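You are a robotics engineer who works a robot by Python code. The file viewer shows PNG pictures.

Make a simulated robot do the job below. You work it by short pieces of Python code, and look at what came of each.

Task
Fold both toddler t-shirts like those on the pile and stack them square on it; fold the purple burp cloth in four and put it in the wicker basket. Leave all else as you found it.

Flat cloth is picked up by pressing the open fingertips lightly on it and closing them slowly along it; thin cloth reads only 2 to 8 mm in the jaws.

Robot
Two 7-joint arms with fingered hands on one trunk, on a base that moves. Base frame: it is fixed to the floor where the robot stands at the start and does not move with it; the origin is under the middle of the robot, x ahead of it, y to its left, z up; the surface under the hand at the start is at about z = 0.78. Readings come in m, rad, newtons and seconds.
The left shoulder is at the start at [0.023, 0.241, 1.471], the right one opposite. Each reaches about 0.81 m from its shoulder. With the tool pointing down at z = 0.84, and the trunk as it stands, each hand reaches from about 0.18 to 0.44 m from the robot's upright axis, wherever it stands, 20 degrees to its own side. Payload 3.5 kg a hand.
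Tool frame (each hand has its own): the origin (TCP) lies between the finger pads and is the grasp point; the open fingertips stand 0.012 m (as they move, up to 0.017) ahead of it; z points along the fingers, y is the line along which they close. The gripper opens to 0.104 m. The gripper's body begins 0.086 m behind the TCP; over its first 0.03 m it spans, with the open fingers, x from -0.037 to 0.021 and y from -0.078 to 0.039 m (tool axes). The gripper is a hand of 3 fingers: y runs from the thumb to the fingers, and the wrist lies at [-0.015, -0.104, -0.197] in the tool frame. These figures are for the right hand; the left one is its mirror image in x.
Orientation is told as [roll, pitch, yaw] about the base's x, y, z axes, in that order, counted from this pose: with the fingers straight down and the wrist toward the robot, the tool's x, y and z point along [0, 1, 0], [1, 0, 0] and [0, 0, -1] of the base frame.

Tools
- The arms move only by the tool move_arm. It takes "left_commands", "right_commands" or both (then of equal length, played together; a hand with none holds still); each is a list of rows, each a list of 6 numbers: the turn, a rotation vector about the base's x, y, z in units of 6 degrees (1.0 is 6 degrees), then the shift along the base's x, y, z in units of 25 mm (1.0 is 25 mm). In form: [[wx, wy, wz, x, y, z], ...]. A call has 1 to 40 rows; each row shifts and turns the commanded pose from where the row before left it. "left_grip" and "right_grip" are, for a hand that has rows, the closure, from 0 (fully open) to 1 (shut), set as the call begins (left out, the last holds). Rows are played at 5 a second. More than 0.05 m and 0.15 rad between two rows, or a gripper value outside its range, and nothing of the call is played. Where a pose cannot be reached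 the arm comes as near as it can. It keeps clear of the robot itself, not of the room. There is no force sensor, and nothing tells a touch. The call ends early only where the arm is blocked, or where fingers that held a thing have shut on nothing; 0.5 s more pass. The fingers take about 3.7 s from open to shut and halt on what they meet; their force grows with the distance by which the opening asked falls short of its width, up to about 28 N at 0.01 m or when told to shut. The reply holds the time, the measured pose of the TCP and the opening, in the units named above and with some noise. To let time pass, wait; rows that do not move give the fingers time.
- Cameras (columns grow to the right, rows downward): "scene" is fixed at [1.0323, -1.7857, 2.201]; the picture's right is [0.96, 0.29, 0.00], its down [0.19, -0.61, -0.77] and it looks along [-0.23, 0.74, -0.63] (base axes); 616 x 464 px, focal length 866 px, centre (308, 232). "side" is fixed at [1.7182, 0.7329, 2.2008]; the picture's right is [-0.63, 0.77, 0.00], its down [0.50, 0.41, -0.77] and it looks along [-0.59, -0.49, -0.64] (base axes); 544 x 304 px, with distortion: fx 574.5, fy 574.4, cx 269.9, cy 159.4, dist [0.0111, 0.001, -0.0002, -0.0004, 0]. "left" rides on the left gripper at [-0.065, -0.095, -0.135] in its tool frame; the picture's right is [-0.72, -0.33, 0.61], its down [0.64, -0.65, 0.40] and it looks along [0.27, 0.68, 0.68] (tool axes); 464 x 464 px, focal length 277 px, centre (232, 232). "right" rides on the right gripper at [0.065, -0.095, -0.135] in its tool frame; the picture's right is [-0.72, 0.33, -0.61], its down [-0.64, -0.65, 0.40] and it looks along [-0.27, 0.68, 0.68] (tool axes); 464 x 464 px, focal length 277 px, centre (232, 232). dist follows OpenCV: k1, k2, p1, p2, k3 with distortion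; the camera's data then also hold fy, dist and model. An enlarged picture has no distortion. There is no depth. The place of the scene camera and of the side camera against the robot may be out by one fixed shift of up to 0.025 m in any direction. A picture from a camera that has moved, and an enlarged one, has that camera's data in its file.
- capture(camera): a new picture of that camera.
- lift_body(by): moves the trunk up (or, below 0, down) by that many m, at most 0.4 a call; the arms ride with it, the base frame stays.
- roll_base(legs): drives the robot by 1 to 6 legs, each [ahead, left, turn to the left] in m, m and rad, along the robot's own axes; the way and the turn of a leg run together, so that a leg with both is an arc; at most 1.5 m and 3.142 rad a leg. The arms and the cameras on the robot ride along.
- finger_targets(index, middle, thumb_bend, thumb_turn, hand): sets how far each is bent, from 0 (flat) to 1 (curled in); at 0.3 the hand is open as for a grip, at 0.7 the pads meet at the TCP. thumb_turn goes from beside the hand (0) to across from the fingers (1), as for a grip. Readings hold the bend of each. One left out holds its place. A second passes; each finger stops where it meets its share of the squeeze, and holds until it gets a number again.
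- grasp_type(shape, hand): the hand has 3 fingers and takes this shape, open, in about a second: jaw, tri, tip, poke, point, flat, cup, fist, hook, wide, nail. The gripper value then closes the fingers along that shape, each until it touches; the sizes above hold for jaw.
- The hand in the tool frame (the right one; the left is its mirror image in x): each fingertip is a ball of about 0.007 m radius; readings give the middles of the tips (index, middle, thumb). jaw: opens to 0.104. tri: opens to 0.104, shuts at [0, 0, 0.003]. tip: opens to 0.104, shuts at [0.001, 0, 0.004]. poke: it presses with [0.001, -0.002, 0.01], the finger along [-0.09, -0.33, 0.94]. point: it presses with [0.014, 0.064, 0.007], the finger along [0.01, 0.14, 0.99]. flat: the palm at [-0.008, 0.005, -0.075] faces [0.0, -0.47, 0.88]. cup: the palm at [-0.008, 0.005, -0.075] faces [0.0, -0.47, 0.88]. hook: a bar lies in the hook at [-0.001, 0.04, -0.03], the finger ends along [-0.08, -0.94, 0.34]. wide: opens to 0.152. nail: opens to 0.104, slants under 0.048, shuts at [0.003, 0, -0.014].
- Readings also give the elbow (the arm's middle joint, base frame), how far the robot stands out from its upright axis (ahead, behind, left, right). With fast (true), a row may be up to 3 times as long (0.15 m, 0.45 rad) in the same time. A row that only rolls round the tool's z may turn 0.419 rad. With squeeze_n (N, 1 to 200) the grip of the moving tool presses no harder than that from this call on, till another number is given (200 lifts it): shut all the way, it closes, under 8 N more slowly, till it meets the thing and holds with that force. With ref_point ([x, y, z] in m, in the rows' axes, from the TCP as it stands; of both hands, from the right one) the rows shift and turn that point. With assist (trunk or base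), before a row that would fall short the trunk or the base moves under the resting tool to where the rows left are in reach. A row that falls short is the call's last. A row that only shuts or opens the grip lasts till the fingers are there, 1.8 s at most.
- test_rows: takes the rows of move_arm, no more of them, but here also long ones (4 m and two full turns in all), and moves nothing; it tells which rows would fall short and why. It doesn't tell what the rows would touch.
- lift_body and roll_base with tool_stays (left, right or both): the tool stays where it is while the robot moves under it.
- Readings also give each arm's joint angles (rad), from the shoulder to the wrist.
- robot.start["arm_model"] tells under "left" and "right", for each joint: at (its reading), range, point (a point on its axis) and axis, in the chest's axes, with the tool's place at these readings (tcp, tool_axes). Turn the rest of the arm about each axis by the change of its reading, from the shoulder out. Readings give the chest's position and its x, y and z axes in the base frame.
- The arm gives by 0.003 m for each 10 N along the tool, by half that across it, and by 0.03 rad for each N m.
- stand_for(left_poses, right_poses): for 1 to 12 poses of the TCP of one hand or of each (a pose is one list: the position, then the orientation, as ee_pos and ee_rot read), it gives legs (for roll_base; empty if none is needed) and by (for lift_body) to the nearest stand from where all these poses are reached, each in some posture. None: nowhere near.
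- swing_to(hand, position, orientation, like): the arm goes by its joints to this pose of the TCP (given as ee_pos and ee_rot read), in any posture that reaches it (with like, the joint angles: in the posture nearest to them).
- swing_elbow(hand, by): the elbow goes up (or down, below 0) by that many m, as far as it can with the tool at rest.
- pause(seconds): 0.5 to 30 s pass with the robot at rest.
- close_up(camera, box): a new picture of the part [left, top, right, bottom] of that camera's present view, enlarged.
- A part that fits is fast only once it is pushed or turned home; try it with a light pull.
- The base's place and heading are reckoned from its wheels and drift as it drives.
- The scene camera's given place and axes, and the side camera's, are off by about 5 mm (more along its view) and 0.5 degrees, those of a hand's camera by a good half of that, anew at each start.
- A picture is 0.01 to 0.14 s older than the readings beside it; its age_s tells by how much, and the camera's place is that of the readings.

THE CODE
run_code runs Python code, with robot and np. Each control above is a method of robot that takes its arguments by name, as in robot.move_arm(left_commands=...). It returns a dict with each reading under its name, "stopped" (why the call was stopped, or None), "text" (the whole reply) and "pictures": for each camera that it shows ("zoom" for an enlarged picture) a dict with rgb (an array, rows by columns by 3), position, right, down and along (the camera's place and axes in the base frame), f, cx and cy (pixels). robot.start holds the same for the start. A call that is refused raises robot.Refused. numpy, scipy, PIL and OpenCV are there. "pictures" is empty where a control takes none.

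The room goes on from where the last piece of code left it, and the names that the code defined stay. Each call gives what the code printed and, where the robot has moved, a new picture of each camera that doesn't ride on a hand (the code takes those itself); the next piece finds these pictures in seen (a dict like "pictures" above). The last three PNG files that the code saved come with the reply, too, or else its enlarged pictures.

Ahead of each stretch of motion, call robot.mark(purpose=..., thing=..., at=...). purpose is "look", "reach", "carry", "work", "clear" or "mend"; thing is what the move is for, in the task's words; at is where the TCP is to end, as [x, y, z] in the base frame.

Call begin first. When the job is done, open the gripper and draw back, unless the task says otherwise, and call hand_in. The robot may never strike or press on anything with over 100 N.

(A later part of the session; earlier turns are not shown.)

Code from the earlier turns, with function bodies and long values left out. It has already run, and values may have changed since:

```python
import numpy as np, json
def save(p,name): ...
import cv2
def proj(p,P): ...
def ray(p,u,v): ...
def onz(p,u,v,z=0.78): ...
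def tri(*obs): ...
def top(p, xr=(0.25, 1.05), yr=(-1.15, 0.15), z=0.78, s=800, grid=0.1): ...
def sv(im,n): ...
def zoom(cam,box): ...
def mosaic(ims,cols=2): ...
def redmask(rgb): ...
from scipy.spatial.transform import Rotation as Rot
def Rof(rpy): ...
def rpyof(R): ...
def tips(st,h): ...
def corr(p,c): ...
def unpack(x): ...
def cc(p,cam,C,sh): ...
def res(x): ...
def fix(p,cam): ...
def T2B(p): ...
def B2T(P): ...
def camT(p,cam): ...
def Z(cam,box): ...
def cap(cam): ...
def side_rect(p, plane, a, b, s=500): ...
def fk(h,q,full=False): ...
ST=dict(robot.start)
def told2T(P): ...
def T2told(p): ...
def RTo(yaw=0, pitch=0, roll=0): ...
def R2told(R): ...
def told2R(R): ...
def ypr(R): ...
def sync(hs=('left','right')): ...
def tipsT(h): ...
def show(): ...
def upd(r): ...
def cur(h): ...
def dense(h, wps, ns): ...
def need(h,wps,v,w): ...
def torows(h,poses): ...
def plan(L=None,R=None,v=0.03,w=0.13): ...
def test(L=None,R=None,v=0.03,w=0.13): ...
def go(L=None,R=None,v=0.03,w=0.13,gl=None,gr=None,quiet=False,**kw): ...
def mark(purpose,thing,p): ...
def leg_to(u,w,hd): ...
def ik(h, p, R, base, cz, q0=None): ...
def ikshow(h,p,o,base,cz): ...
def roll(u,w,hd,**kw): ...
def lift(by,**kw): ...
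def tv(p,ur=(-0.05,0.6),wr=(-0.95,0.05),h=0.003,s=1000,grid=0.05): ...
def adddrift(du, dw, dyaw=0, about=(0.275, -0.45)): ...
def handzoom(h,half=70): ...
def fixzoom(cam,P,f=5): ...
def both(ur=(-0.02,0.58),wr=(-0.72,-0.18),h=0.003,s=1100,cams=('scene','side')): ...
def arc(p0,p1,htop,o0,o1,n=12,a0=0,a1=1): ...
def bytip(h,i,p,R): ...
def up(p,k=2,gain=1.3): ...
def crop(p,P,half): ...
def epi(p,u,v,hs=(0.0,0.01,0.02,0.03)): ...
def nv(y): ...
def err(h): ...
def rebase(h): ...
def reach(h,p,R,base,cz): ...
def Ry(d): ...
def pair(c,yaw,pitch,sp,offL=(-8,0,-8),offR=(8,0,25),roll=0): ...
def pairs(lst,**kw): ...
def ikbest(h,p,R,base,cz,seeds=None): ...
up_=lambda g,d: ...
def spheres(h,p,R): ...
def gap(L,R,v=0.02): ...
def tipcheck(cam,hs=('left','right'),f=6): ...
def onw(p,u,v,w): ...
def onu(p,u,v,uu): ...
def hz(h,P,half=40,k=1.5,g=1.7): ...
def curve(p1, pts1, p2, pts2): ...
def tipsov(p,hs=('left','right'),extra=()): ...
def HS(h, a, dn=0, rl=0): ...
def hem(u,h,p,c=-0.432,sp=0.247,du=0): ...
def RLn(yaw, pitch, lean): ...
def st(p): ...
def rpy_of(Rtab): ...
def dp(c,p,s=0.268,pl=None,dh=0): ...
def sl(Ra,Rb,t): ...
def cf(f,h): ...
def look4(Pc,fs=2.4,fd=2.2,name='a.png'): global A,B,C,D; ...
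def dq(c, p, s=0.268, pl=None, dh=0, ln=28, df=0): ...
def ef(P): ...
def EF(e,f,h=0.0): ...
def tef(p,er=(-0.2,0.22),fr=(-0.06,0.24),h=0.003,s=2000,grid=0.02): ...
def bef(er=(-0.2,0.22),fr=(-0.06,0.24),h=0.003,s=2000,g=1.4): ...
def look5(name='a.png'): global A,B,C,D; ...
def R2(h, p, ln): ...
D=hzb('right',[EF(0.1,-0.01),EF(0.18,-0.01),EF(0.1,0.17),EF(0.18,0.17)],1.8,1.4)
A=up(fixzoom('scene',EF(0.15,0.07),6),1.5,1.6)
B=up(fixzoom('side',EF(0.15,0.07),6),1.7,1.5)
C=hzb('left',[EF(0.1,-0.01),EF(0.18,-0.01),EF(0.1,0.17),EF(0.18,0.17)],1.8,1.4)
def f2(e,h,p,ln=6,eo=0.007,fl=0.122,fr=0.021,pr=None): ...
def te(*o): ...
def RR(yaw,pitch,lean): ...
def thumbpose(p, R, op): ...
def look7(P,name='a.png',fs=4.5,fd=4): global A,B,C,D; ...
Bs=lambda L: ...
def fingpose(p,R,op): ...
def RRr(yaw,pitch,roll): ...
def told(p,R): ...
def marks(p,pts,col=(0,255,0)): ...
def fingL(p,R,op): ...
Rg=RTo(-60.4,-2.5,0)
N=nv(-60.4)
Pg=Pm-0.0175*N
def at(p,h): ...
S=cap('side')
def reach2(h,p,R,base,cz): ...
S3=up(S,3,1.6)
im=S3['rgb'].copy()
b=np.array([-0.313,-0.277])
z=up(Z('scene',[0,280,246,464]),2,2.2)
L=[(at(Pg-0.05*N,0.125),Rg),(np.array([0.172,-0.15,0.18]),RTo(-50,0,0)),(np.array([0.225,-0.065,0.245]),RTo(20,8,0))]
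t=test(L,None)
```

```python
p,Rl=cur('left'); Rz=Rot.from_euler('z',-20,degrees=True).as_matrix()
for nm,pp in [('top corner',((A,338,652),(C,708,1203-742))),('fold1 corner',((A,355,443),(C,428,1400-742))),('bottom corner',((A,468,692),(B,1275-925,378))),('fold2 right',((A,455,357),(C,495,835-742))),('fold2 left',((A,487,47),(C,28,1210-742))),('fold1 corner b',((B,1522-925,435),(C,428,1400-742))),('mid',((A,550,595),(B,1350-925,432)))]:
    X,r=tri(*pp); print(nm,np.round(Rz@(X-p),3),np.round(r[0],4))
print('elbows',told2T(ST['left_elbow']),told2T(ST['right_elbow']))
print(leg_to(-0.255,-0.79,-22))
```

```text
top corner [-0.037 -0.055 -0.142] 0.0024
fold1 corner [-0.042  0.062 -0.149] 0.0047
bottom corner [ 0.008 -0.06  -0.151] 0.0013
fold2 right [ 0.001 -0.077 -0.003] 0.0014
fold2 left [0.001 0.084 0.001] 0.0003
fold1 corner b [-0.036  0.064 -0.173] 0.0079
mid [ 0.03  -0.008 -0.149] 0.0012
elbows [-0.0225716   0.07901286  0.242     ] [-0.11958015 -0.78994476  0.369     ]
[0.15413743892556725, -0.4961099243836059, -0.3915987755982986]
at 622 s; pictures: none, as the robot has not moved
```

```python
roll(-0.255,-0.79,-22)
look7(np.array([0.38,-0.79,0.10]),fs=4,fd=4)
```

```text
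t 625.5 stopped None base [-0.257 -0.78 ] -23.1 chest z 1.1983
  left [ 0.316  -0.798   0.2452] [-3.6  8.1 -0.2] err mm [0. 0. 0.] w 0.0015 tips h [242.5 242.5 243.7] bend [0.7, 0.71, 0.69, 1.0] q [ 0.95  0.44 -0.58  2.08  0.22 -2.01  0.91]
  right [ 0.1131 -1.2063  0.2105] [31.4 15.1 -0.2] err mm [0. 0. 0.] w 0.0277 tips h [212.  213.2 202. ] bend [0.59, 0.59, 0.6, 1.0] q [ 1.23  1.22 -1.14  1.87  1.81 -0.76 -0.51]
[ 0.5138 -0.1693  0.2452] [ 0.7319 -0.5697  0.2105] (696, 924, 3) (742, 742, 3)
at 627 s; pictures: scene, side, a.png
```

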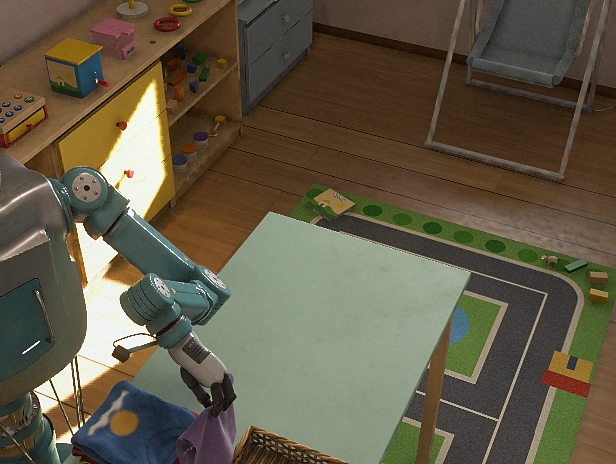

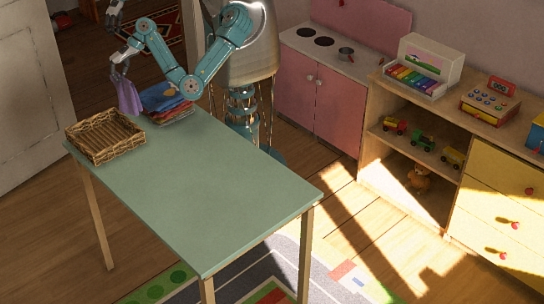

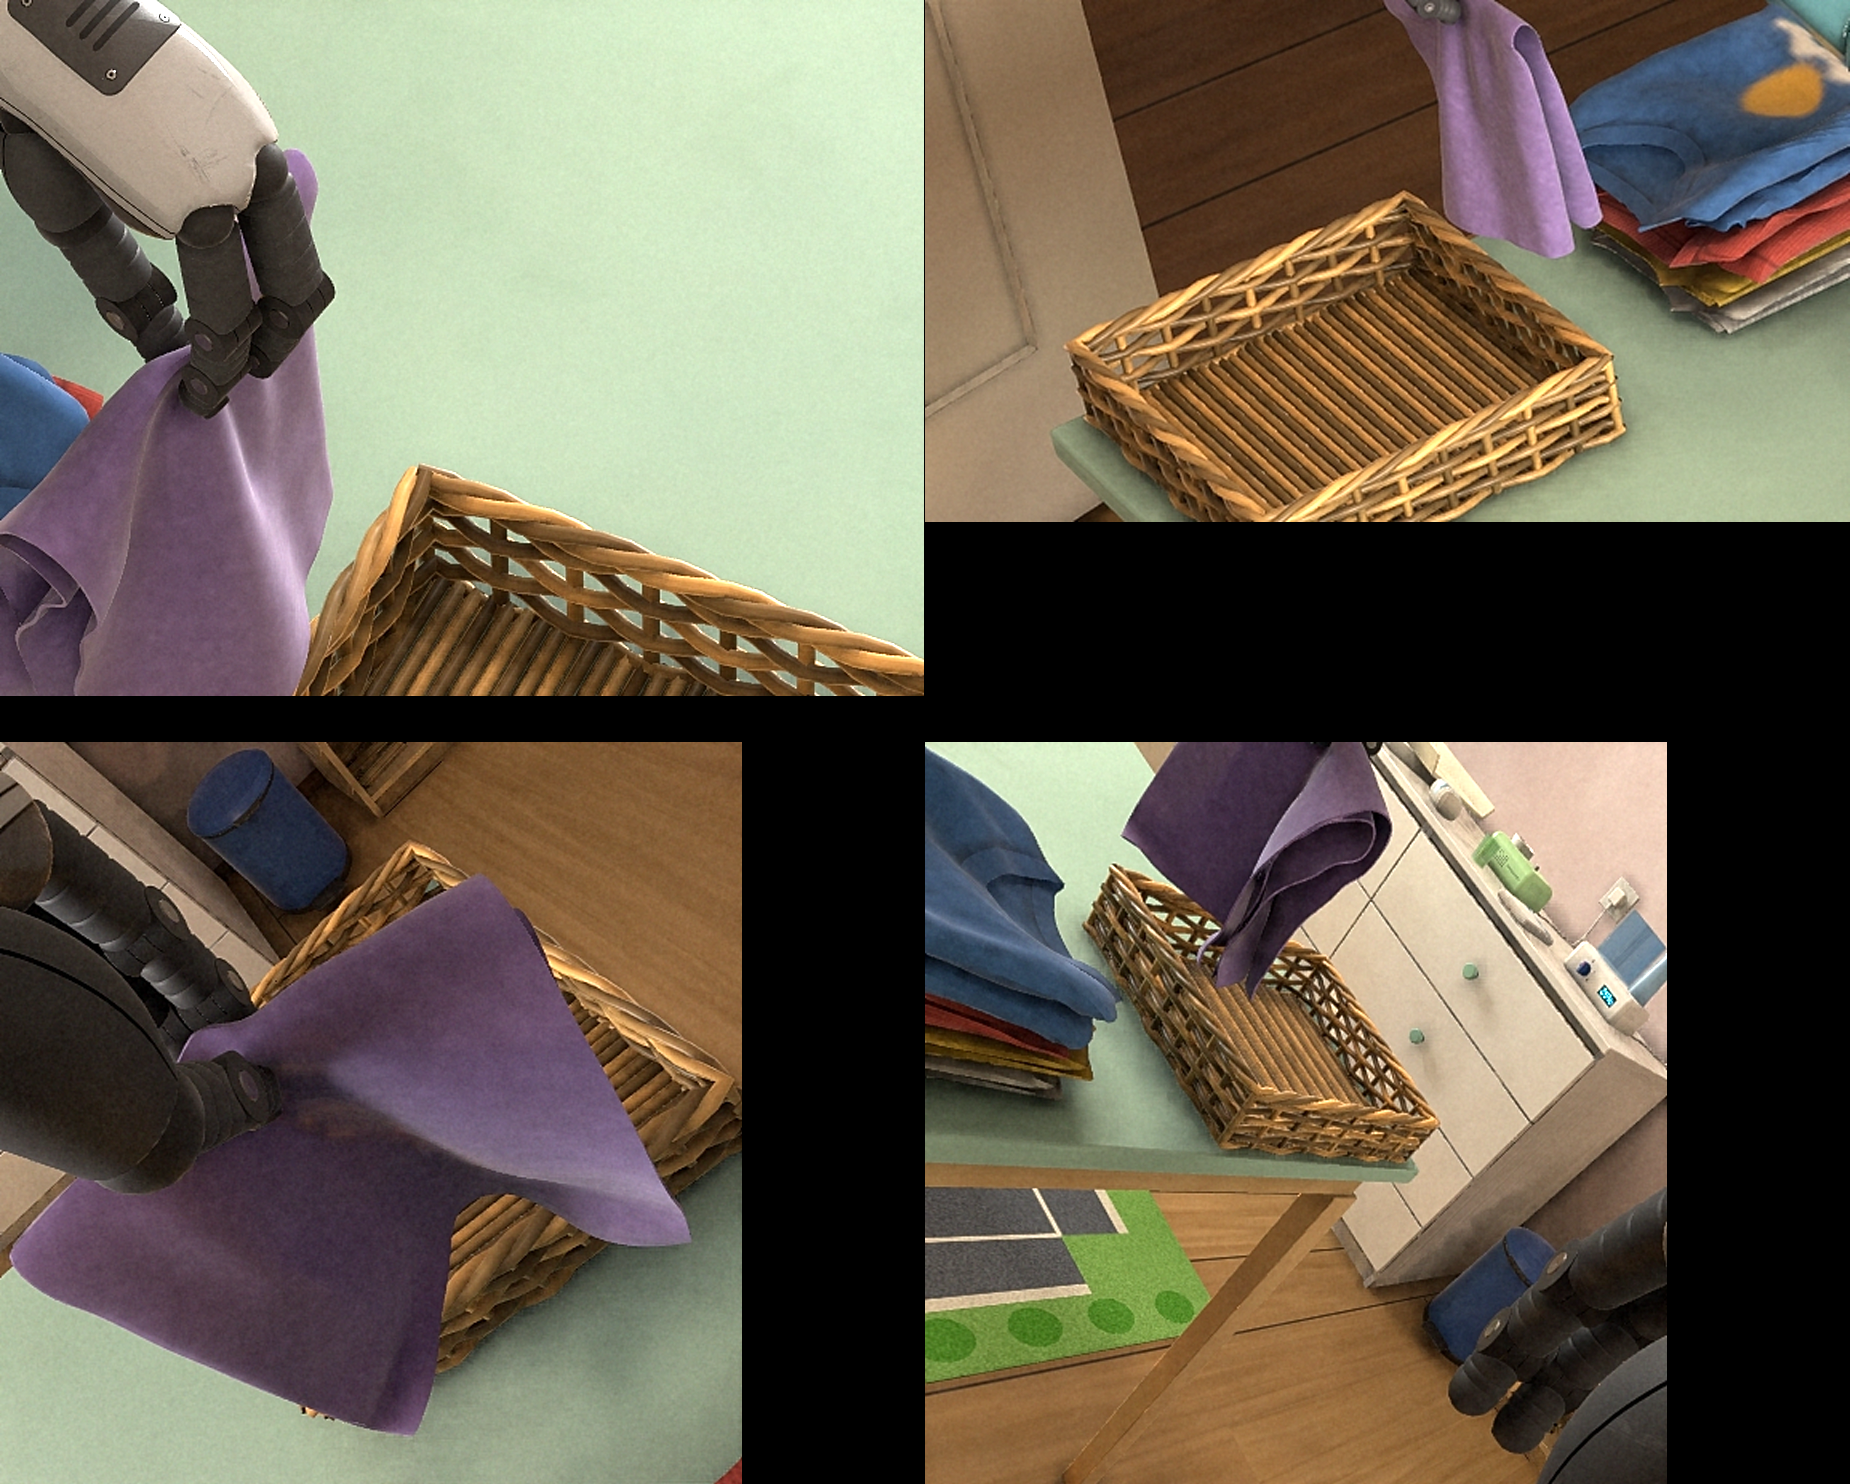

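```python
print('far-right',tri((C,414,843-742),(D,1439-925,1128-742)),onz(C,414,843-742,0.056),'true .5326 -.9079')
print('near-right',tri((C,736,1074-742),(D,1252-925,1093-742)),onz(C,736,1074-742,0.056),'true .3075 -.906')
print('near-left',onz(D,1114-925,865-742,0.056),'true .3055 -.684')
print('near-right fixed',onz(B,1404-925,192,0.056))
sv(mosaic([tipcheck('scene',('left',)),tipcheck('side',('left',))]),'a.png')
```

```text
far-right (array([ 0.54330085, -0.89794824,  0.05539853]), [np.float64(0.0006162798602145806), np.float64(0.000616279860214632)]) [ 0.5434558  -0.89819987  0.056     ] true .5326 -.9079
near-right (array([ 0.31717154, -0.90523892,  0.05859458]), [np.float64(0.004594882950294008), np.float64(0.004594882950294023)]) [ 0.32243809 -0.90831409  0.056     ] true .3075 -.906
near-left [ 0.31526812 -0.67201609  0.056     ] true .3055 -.684
near-right fixed [ 0.30667287 -0.91011893  0.056     ]
at 627 s; pictures: a.png
```

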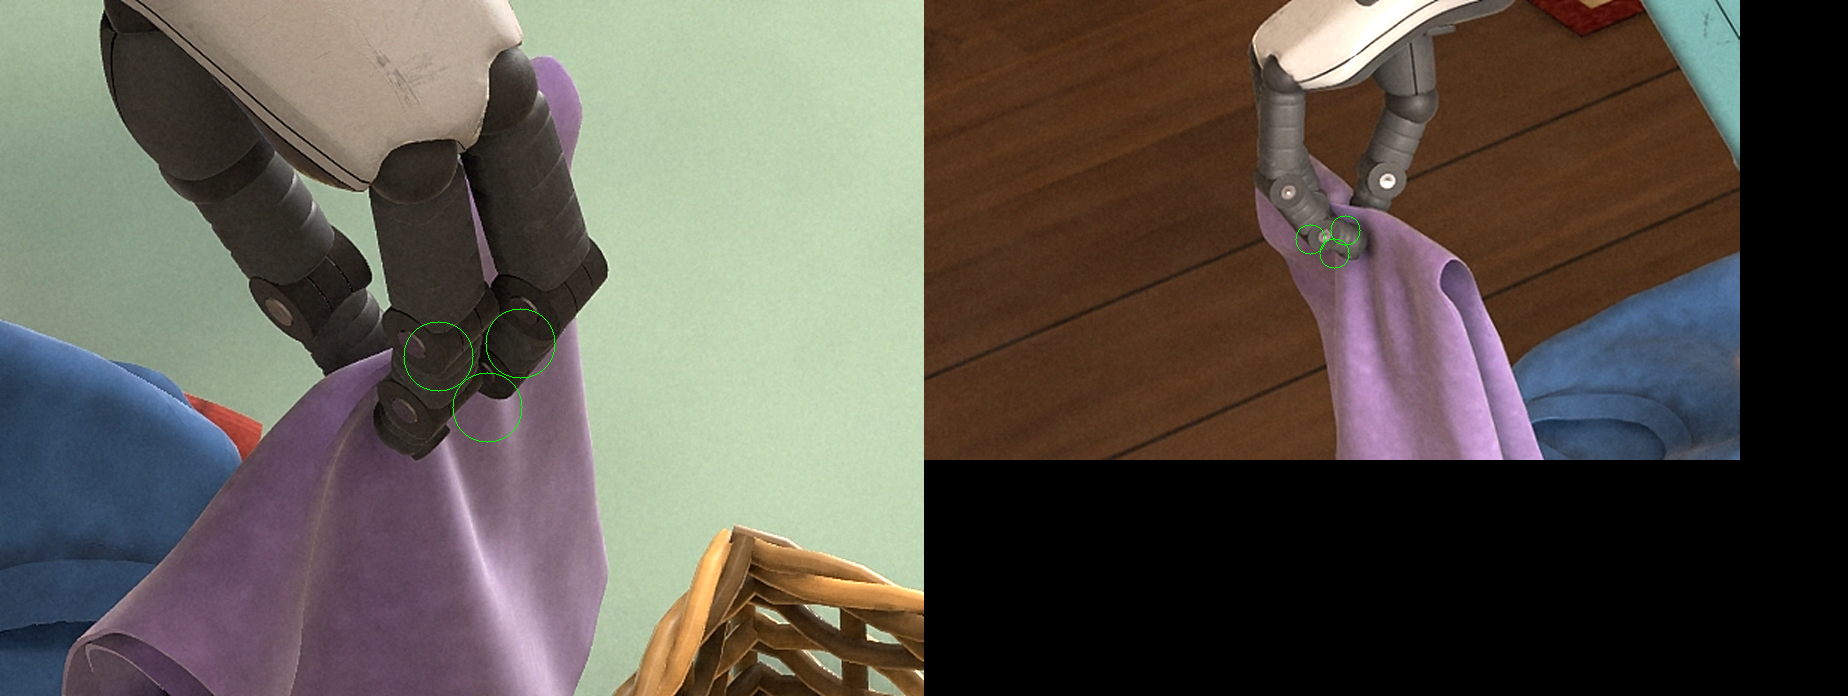

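```python
adddrift(-0.0105,-0.008); sync(); show()
sv(mosaic([tipcheck('scene',('left',)),tipcheck('side',('left',))]),'a.png')
W=-0.799
LA=[(np.array([0.362,W,0.222]),RTo(0,6,0)),(np.array([0.372,W,0.175]),RTo(0,3,0)),(np.array([0.385,W,0.152]),RTo(0,2,0)),(np.array([0.42,W,0.115]),RTo(0,2,0)),(np.array([0.455,W,0.07]),RTo(0,2,0)),(np.array([0.474,W,0.03]),RTo(0,2,0))]
t=test(LA,None); print(t['text'].split('\n')[0][:400])
```

```text
t 625.5 stopped None base [-0.268 -0.788] -23.1 chest z 1.1983
  left [ 0.3055 -0.806   0.2452] [-3.6  8.1 -0.2] err mm [0. 0. 0.] w 0.0015 tips h [242.5 242.5 243.7] bend [0.7, 0.71, 0.69, 1.0] q [ 0.95  0.44 -0.58  2.08  0.22 -2.01  0.91]
  right [ 0.1026 -1.2143  0.2105] [31.4 15.1 -0.2] err mm [0. 0. 0.] w 0.0277 tips h [212.  213.2 202. ] bend [0.59, 0.59, 0.6, 1.0] q [ 1.23  1.22 -1.14  1.87  1.81 -0.76 -0.51]
TEST 12 every row is in reach
left fingertips at the last pose, as now bent (base frame): [[0.779, -0.911, 0.806], [0.779, -0.895, 0.806], [0.767, -0.904, 0.808]]
every row is in reach
at 627 s; pictures: scene, side, a.png
```

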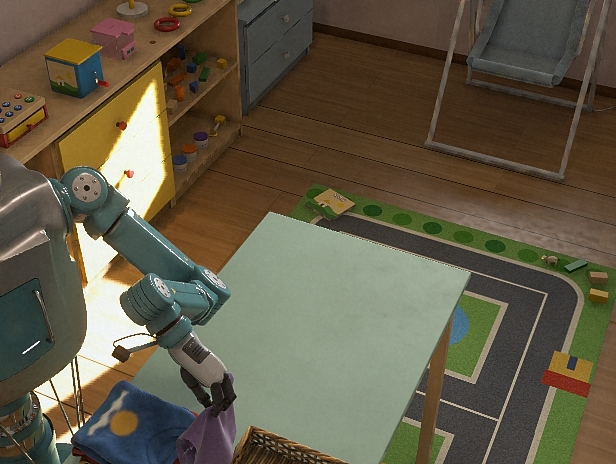

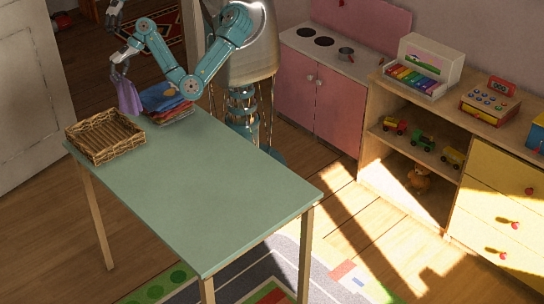

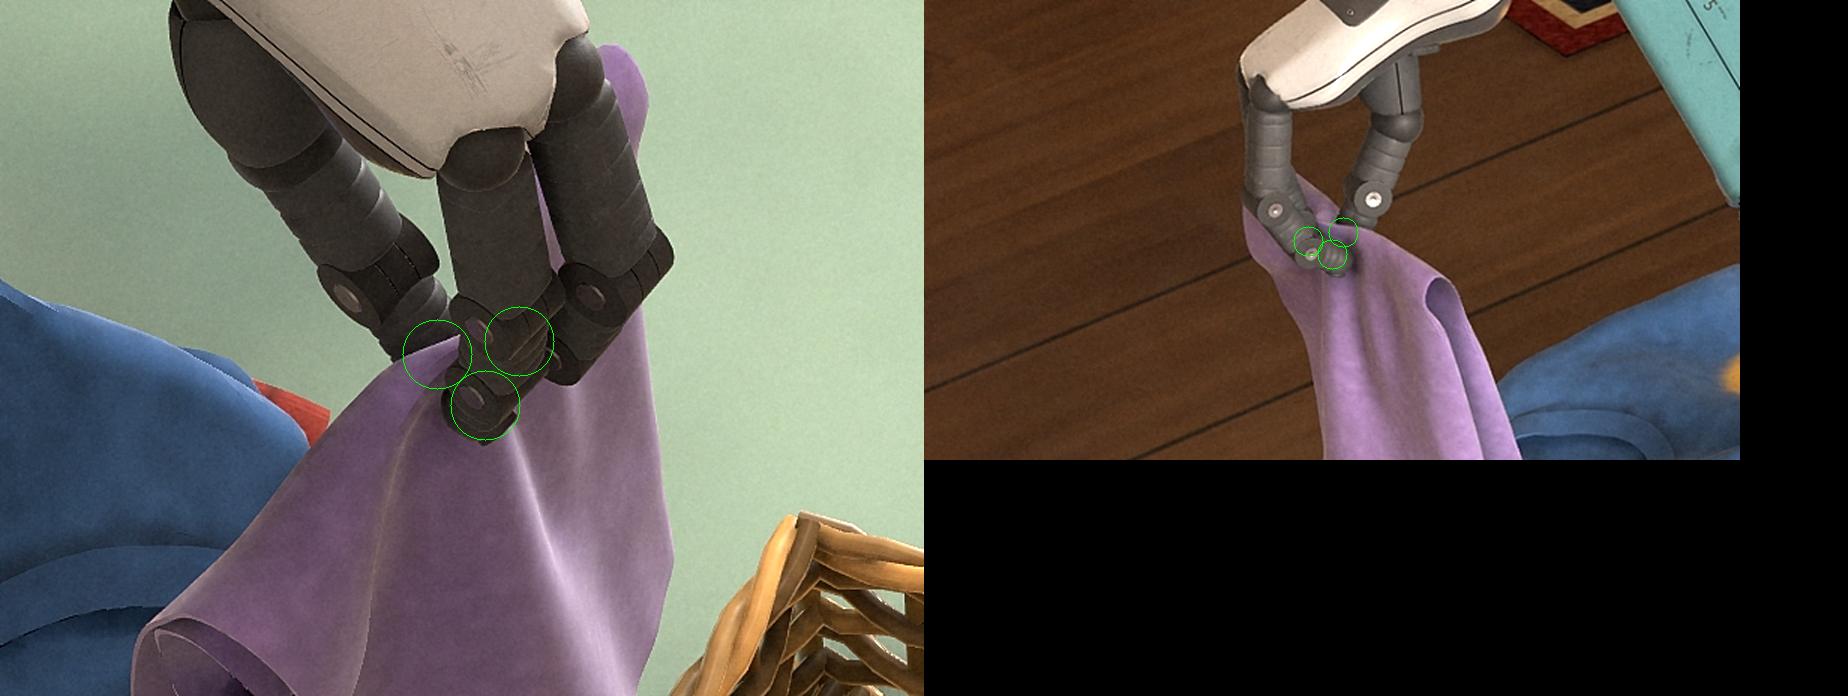

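```python
mark('carry','purple burp cloth',np.array([0.478,W,0.03]))
go([(np.array([0.350,W,0.232]),RTo(0,6,0)),(np.array([0.366,W,0.208]),RTo(0,3,0)),(np.array([0.360,W,0.185]),RTo(0,0,0)),(np.array([0.345,W,0.168]),RTo(0,-2,0))],None,v=[0.016,0.01,0.008,0.008])
look7(np.array([0.38,-0.79,0.07]),fs=4,fd=4.5)
```

```text
NOTE ["left joints allow a turn about the tool's z of: [2.443, -0.349]"]
t 630.0 stopped None base [-0.268 -0.788] -23.1 chest z 1.1982
  left [ 0.3445 -0.8002  0.1682] [ 0.1 -1.6 -0. ] err mm [-0.5 -1.2  0.2] w 0.0015 tips h [164.  164.5 167.5] bend [0.7, 0.71, 0.69, 1.0] q [ 0.88  0.42 -0.54  1.79  0.25 -1.83  0.88]
  right [ 0.1024 -1.2156  0.2102] [31.4 15.1 -0.2] err mm [-0.2 -1.2 -0.3] w 0.0277 tips h [211.7 212.9 201.7] bend [0.59, 0.59, 0.6, 1.0] q [ 1.23  1.22 -1.14  1.87  1.81 -0.76 -0.51]
[ 0.5313 -0.1461  0.168 ] [ 0.7324 -0.5829  0.2105] (696, 924, 3) (742, 742, 3)
at 631 s; pictures: scene, side, a.png
```

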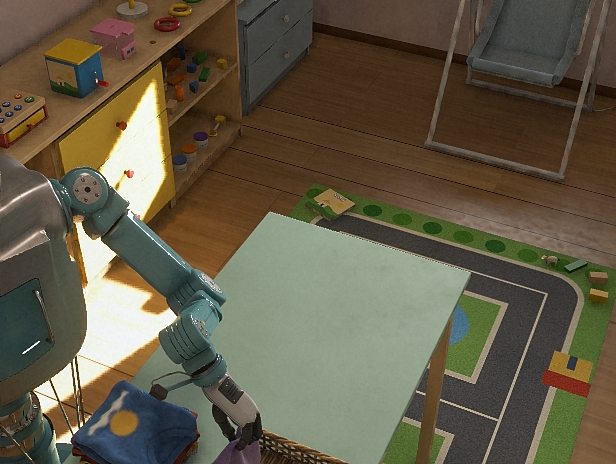

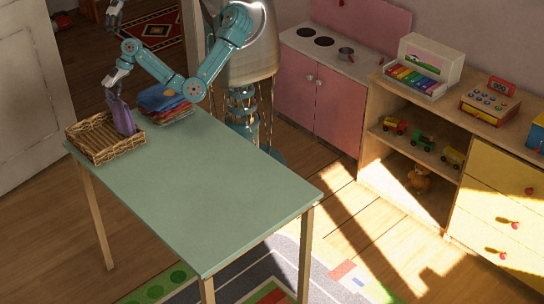

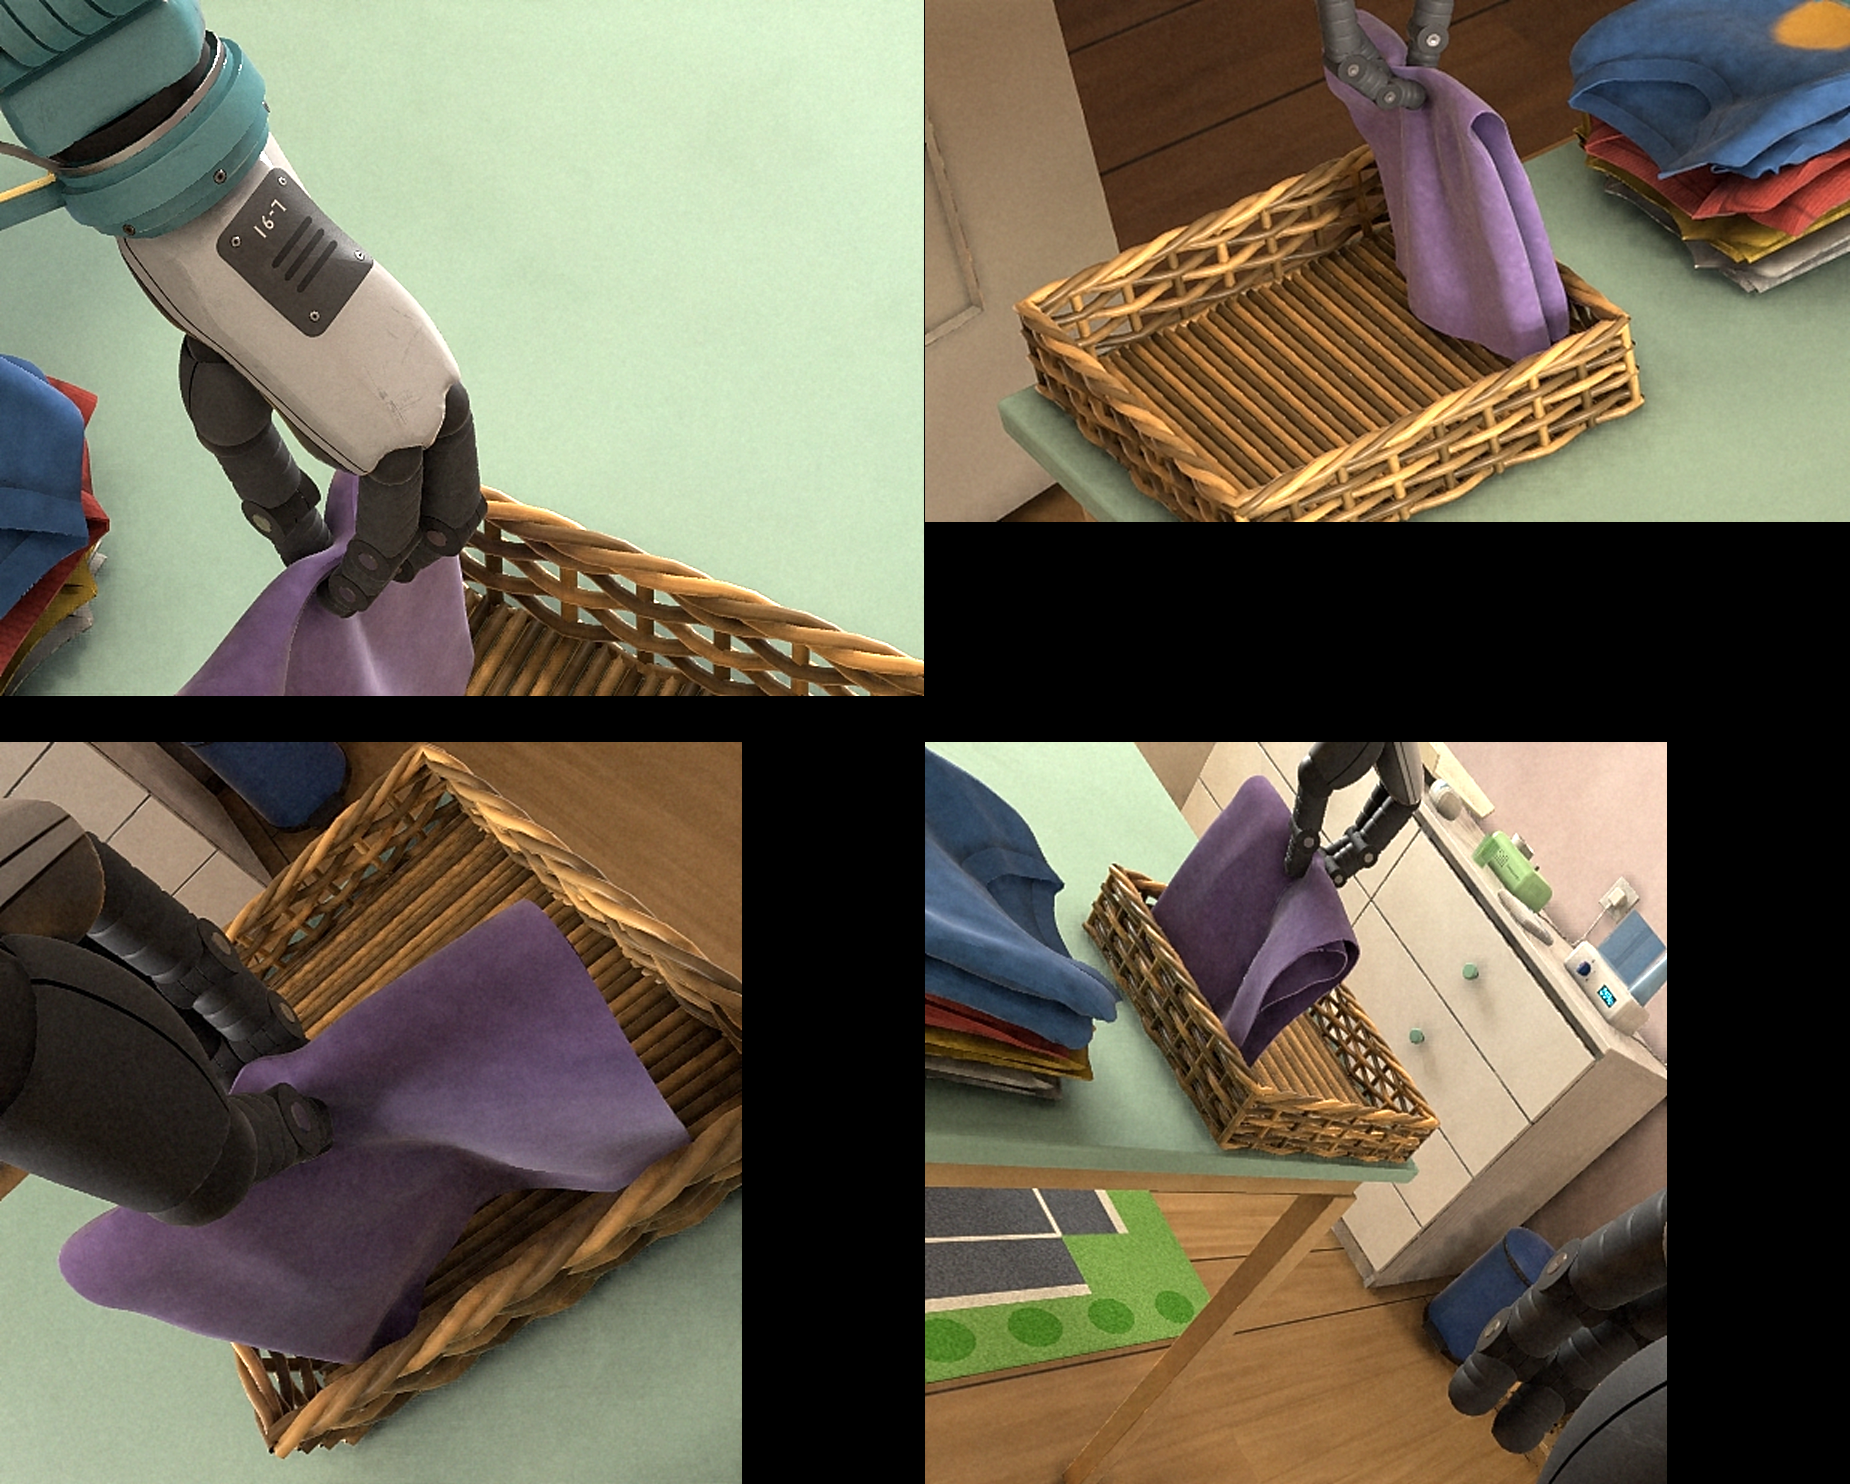

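```python
print('hem mid',onz(B,1425-925,325,0.017),onz(C,490,1188-742,0.022))
go([(np.array([0.349,W,0.155]),RTo(0,-2,0)),(np.array([0.378,W,0.138]),RTo(0,-2,0)),(np.array([0.415,W,0.108]),RTo(0,-2,0))],None,v=[0.007,0.011,0.012])
look7(np.array([0.40,-0.79,0.05]),fs=4,fd=4.5)
```

```text
hem mid [ 0.36324237 -0.79912132  0.017     ] [ 0.34878796 -0.80267848  0.022     ]
NOTE ["left joints allow a turn about the tool's z of: [1.571, -1.222]"]
t 632.9 stopped None base [-0.268 -0.788] -23.1 chest z 1.1982
  left [ 0.4151 -0.8007  0.1083] [ 0.1 -1.7 -0. ] err mm [ 0.1 -1.7  0.3] w 0.0015 tips h [104.  104.6 107.7] bend [0.7, 0.71, 0.69, 1.0] q [ 0.92  0.38 -0.55  1.4   0.22 -1.51  0.8 ]
  right [ 0.1025 -1.2155  0.2101] [31.4 15.1 -0.2] err mm [-0.1 -1.2 -0.4] w 0.0277 tips h [211.6 212.8 201.6] bend [0.59, 0.59, 0.6, 1.0] q [ 1.23  1.22 -1.14  1.87  1.81 -0.76 -0.51]
[ 0.5714 -0.0888  0.108 ] [ 0.7324 -0.5829  0.2105] (696, 924, 3) (742, 742, 3)
at 633 s; pictures: scene, side, a.png
```

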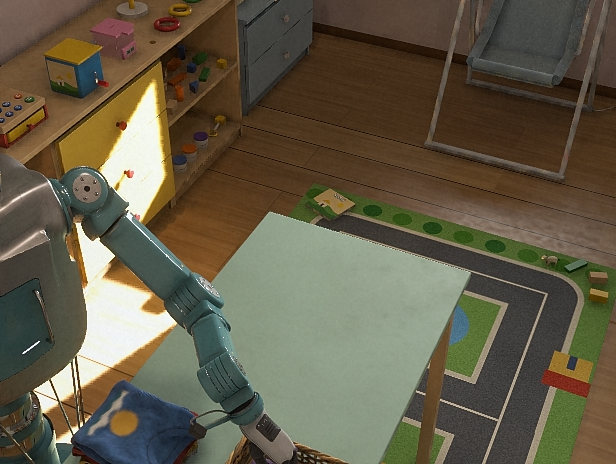

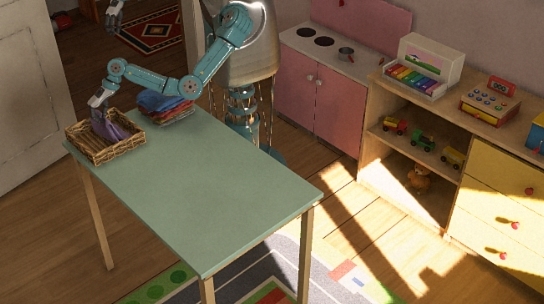

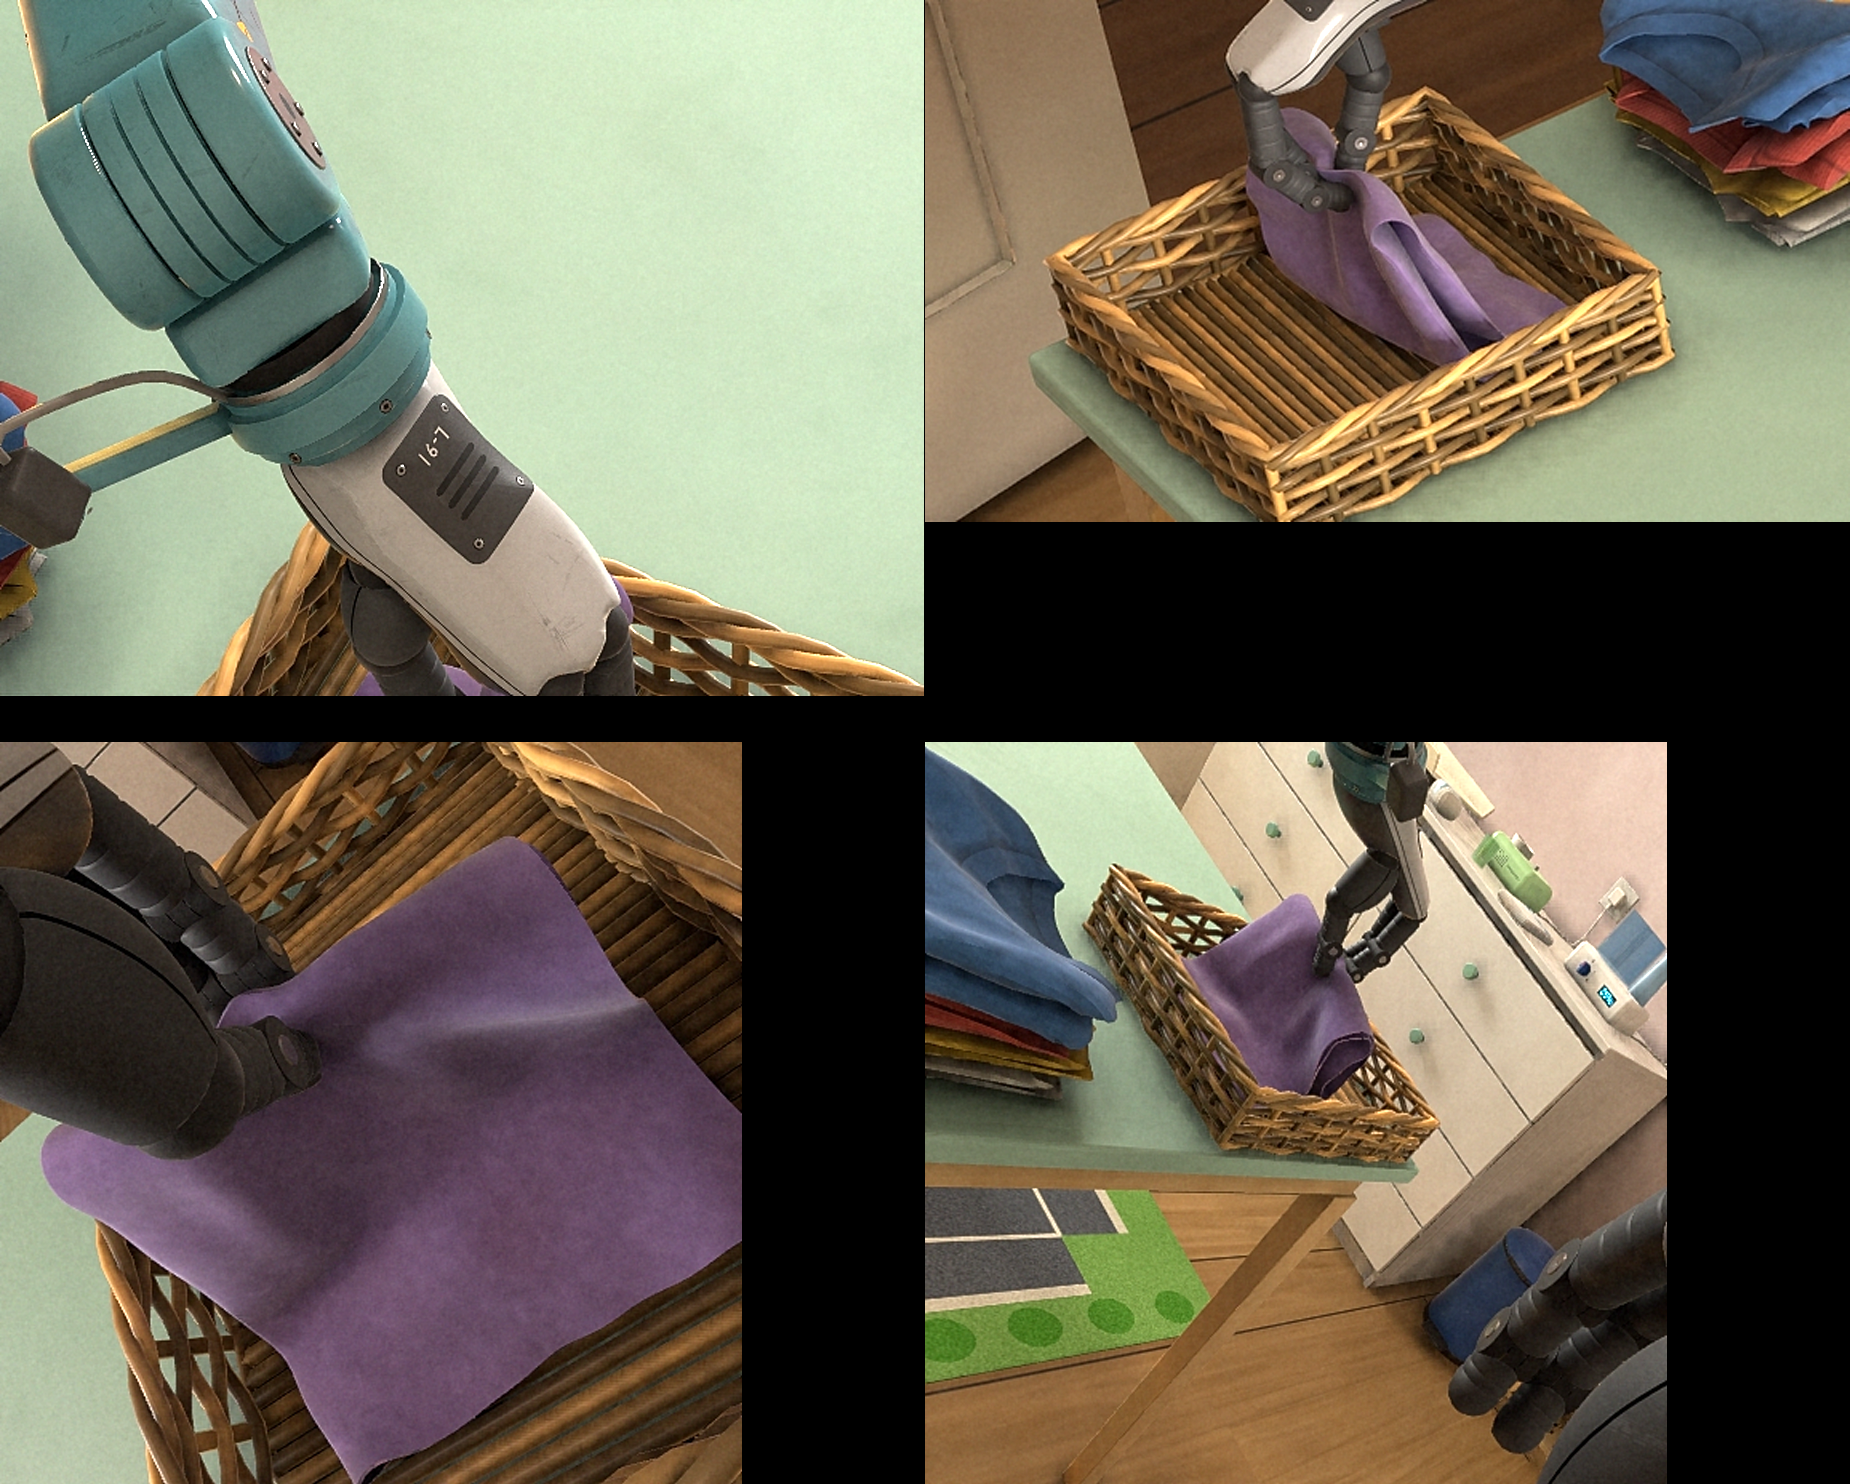

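```python
for uv in [(360,1478-742),(560,1345-742),(741,1240-742),(295,1380-742),(741,1112-742)]:
    print(np.round(onz(C,*uv,0.014),4))
print('side',onz(B,1430-925,214,0.014),onz(B,1565-925,302,0.014))
Lc=cap('left'); sv(up(Lc,2,1.6)['rgb'],'b.png')
```

```text
[ 0.3358 -0.7244  0.014 ]
[ 0.3406 -0.7992  0.014 ]
[ 0.3415 -0.8545  0.014 ]
[ 0.3663 -0.7141  0.014 ]
[ 0.3655 -0.876   0.014 ]
side [ 0.34091715 -0.86272454  0.014     ] [ 0.32989292 -0.74676876  0.014     ]
at 633 s; pictures: b.png
```

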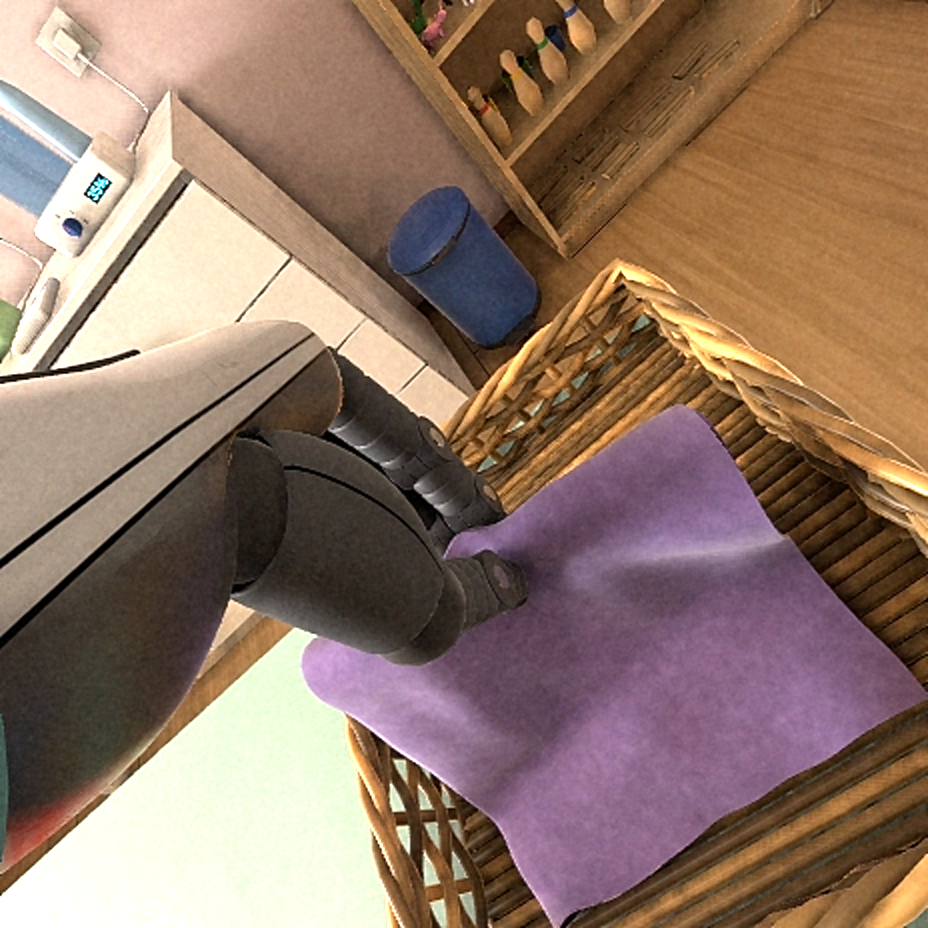

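```python
def onw(p,u,v,w):
    a=onz(p,u,v,0.0); b=onz(p,u,v,0.2); return a+(b-a)*(w-a[1])/(b[1]-a[1])
pt=cur('left')[0]
for nm,uv in [('PIP',(1278-925,176)),('DIP',(1316-925,203)),('thumb IP',(1359-925,144))]:
    print(nm,np.round(onw(B,*uv,pt[1]+(0.019 if nm!='thumb IP' else 0.008))-pt,4))
for nm,uv in [('idx j1',(1385-925,945-742)),('idx j2',(1355-925,965-742))]:
    print(nm,np.round(onw(D,*uv,pt[1]-0.014)-pt,4))
sv(up(fixzoom('side',pt,8),2,1.8)['rgb'],'b.png')
```

```text
PIP [0.0381 0.019  0.0302]
DIP [0.0221 0.019  0.0056]
thumb IP [-0.0118  0.008   0.0198]
idx j1 [ 0.0177 -0.014   0.0437]
idx j2 [ 0.0038 -0.014   0.0178]
at 633 s; pictures: b.png
```

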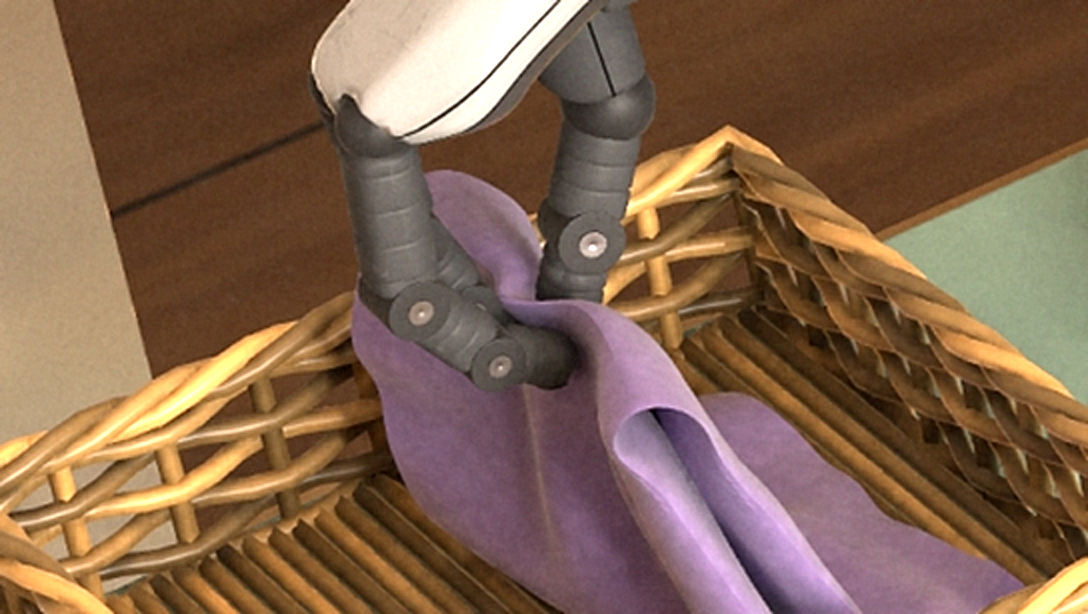

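```python
L=[(np.array([0.450,W,0.078]),RTo(0,3,0)),(np.array([0.470,W,0.052]),RTo(0,8,0)),(np.array([0.472,W,0.038]),RTo(0,10,0))]
t=test(L,None); print(t['text'].split('\n')[0][:300])
go(L,None,v=[0.012,0.01,0.006])
look7(np.array([0.43,-0.79,0.03]),fs=4,fd=4.5)
```

```text
TEST 5 every row is in reach
left fingertips at the last pose, as now bent (base frame): [[0.777, -0.911, 0.815], [0.777, -0.895, 0.815], [0.765, -0.904, 0.815]]
every row is in reach
NOTE ["left joints allow a turn about the tool's z of: [1.222, -0.873]"]
t 635.6 stopped None base [-0.268 -0.788] -23.1 chest z 1.1982
  left [ 0.4729 -0.8004  0.0386] [0.1 9.9 0.2] err mm [ 0.9 -1.4  0.6] w 0.0015 tips h [36.1 36.2 36.9] bend [0.7, 0.71, 0.69, 1.0] q [ 0.89  0.32 -0.61  1.09  0.01 -1.06  0.89]
  right [ 0.1024 -1.2157  0.2101] [31.4 15.1 -0.2] err mm [-0.2 -1.3 -0.4] w 0.0277 tips h [211.6 212.8 201.6] bend [0.59, 0.59, 0.6, 1.0] q [ 1.23  1.22 -1.14  1.87  1.81 -0.76 -0.51]
[ 0.6041 -0.0421  0.038 ] [ 0.7324 -0.5829  0.2105] (696, 924, 3) (742, 742, 3)
at 636 s; pictures: scene, side, a.png
```

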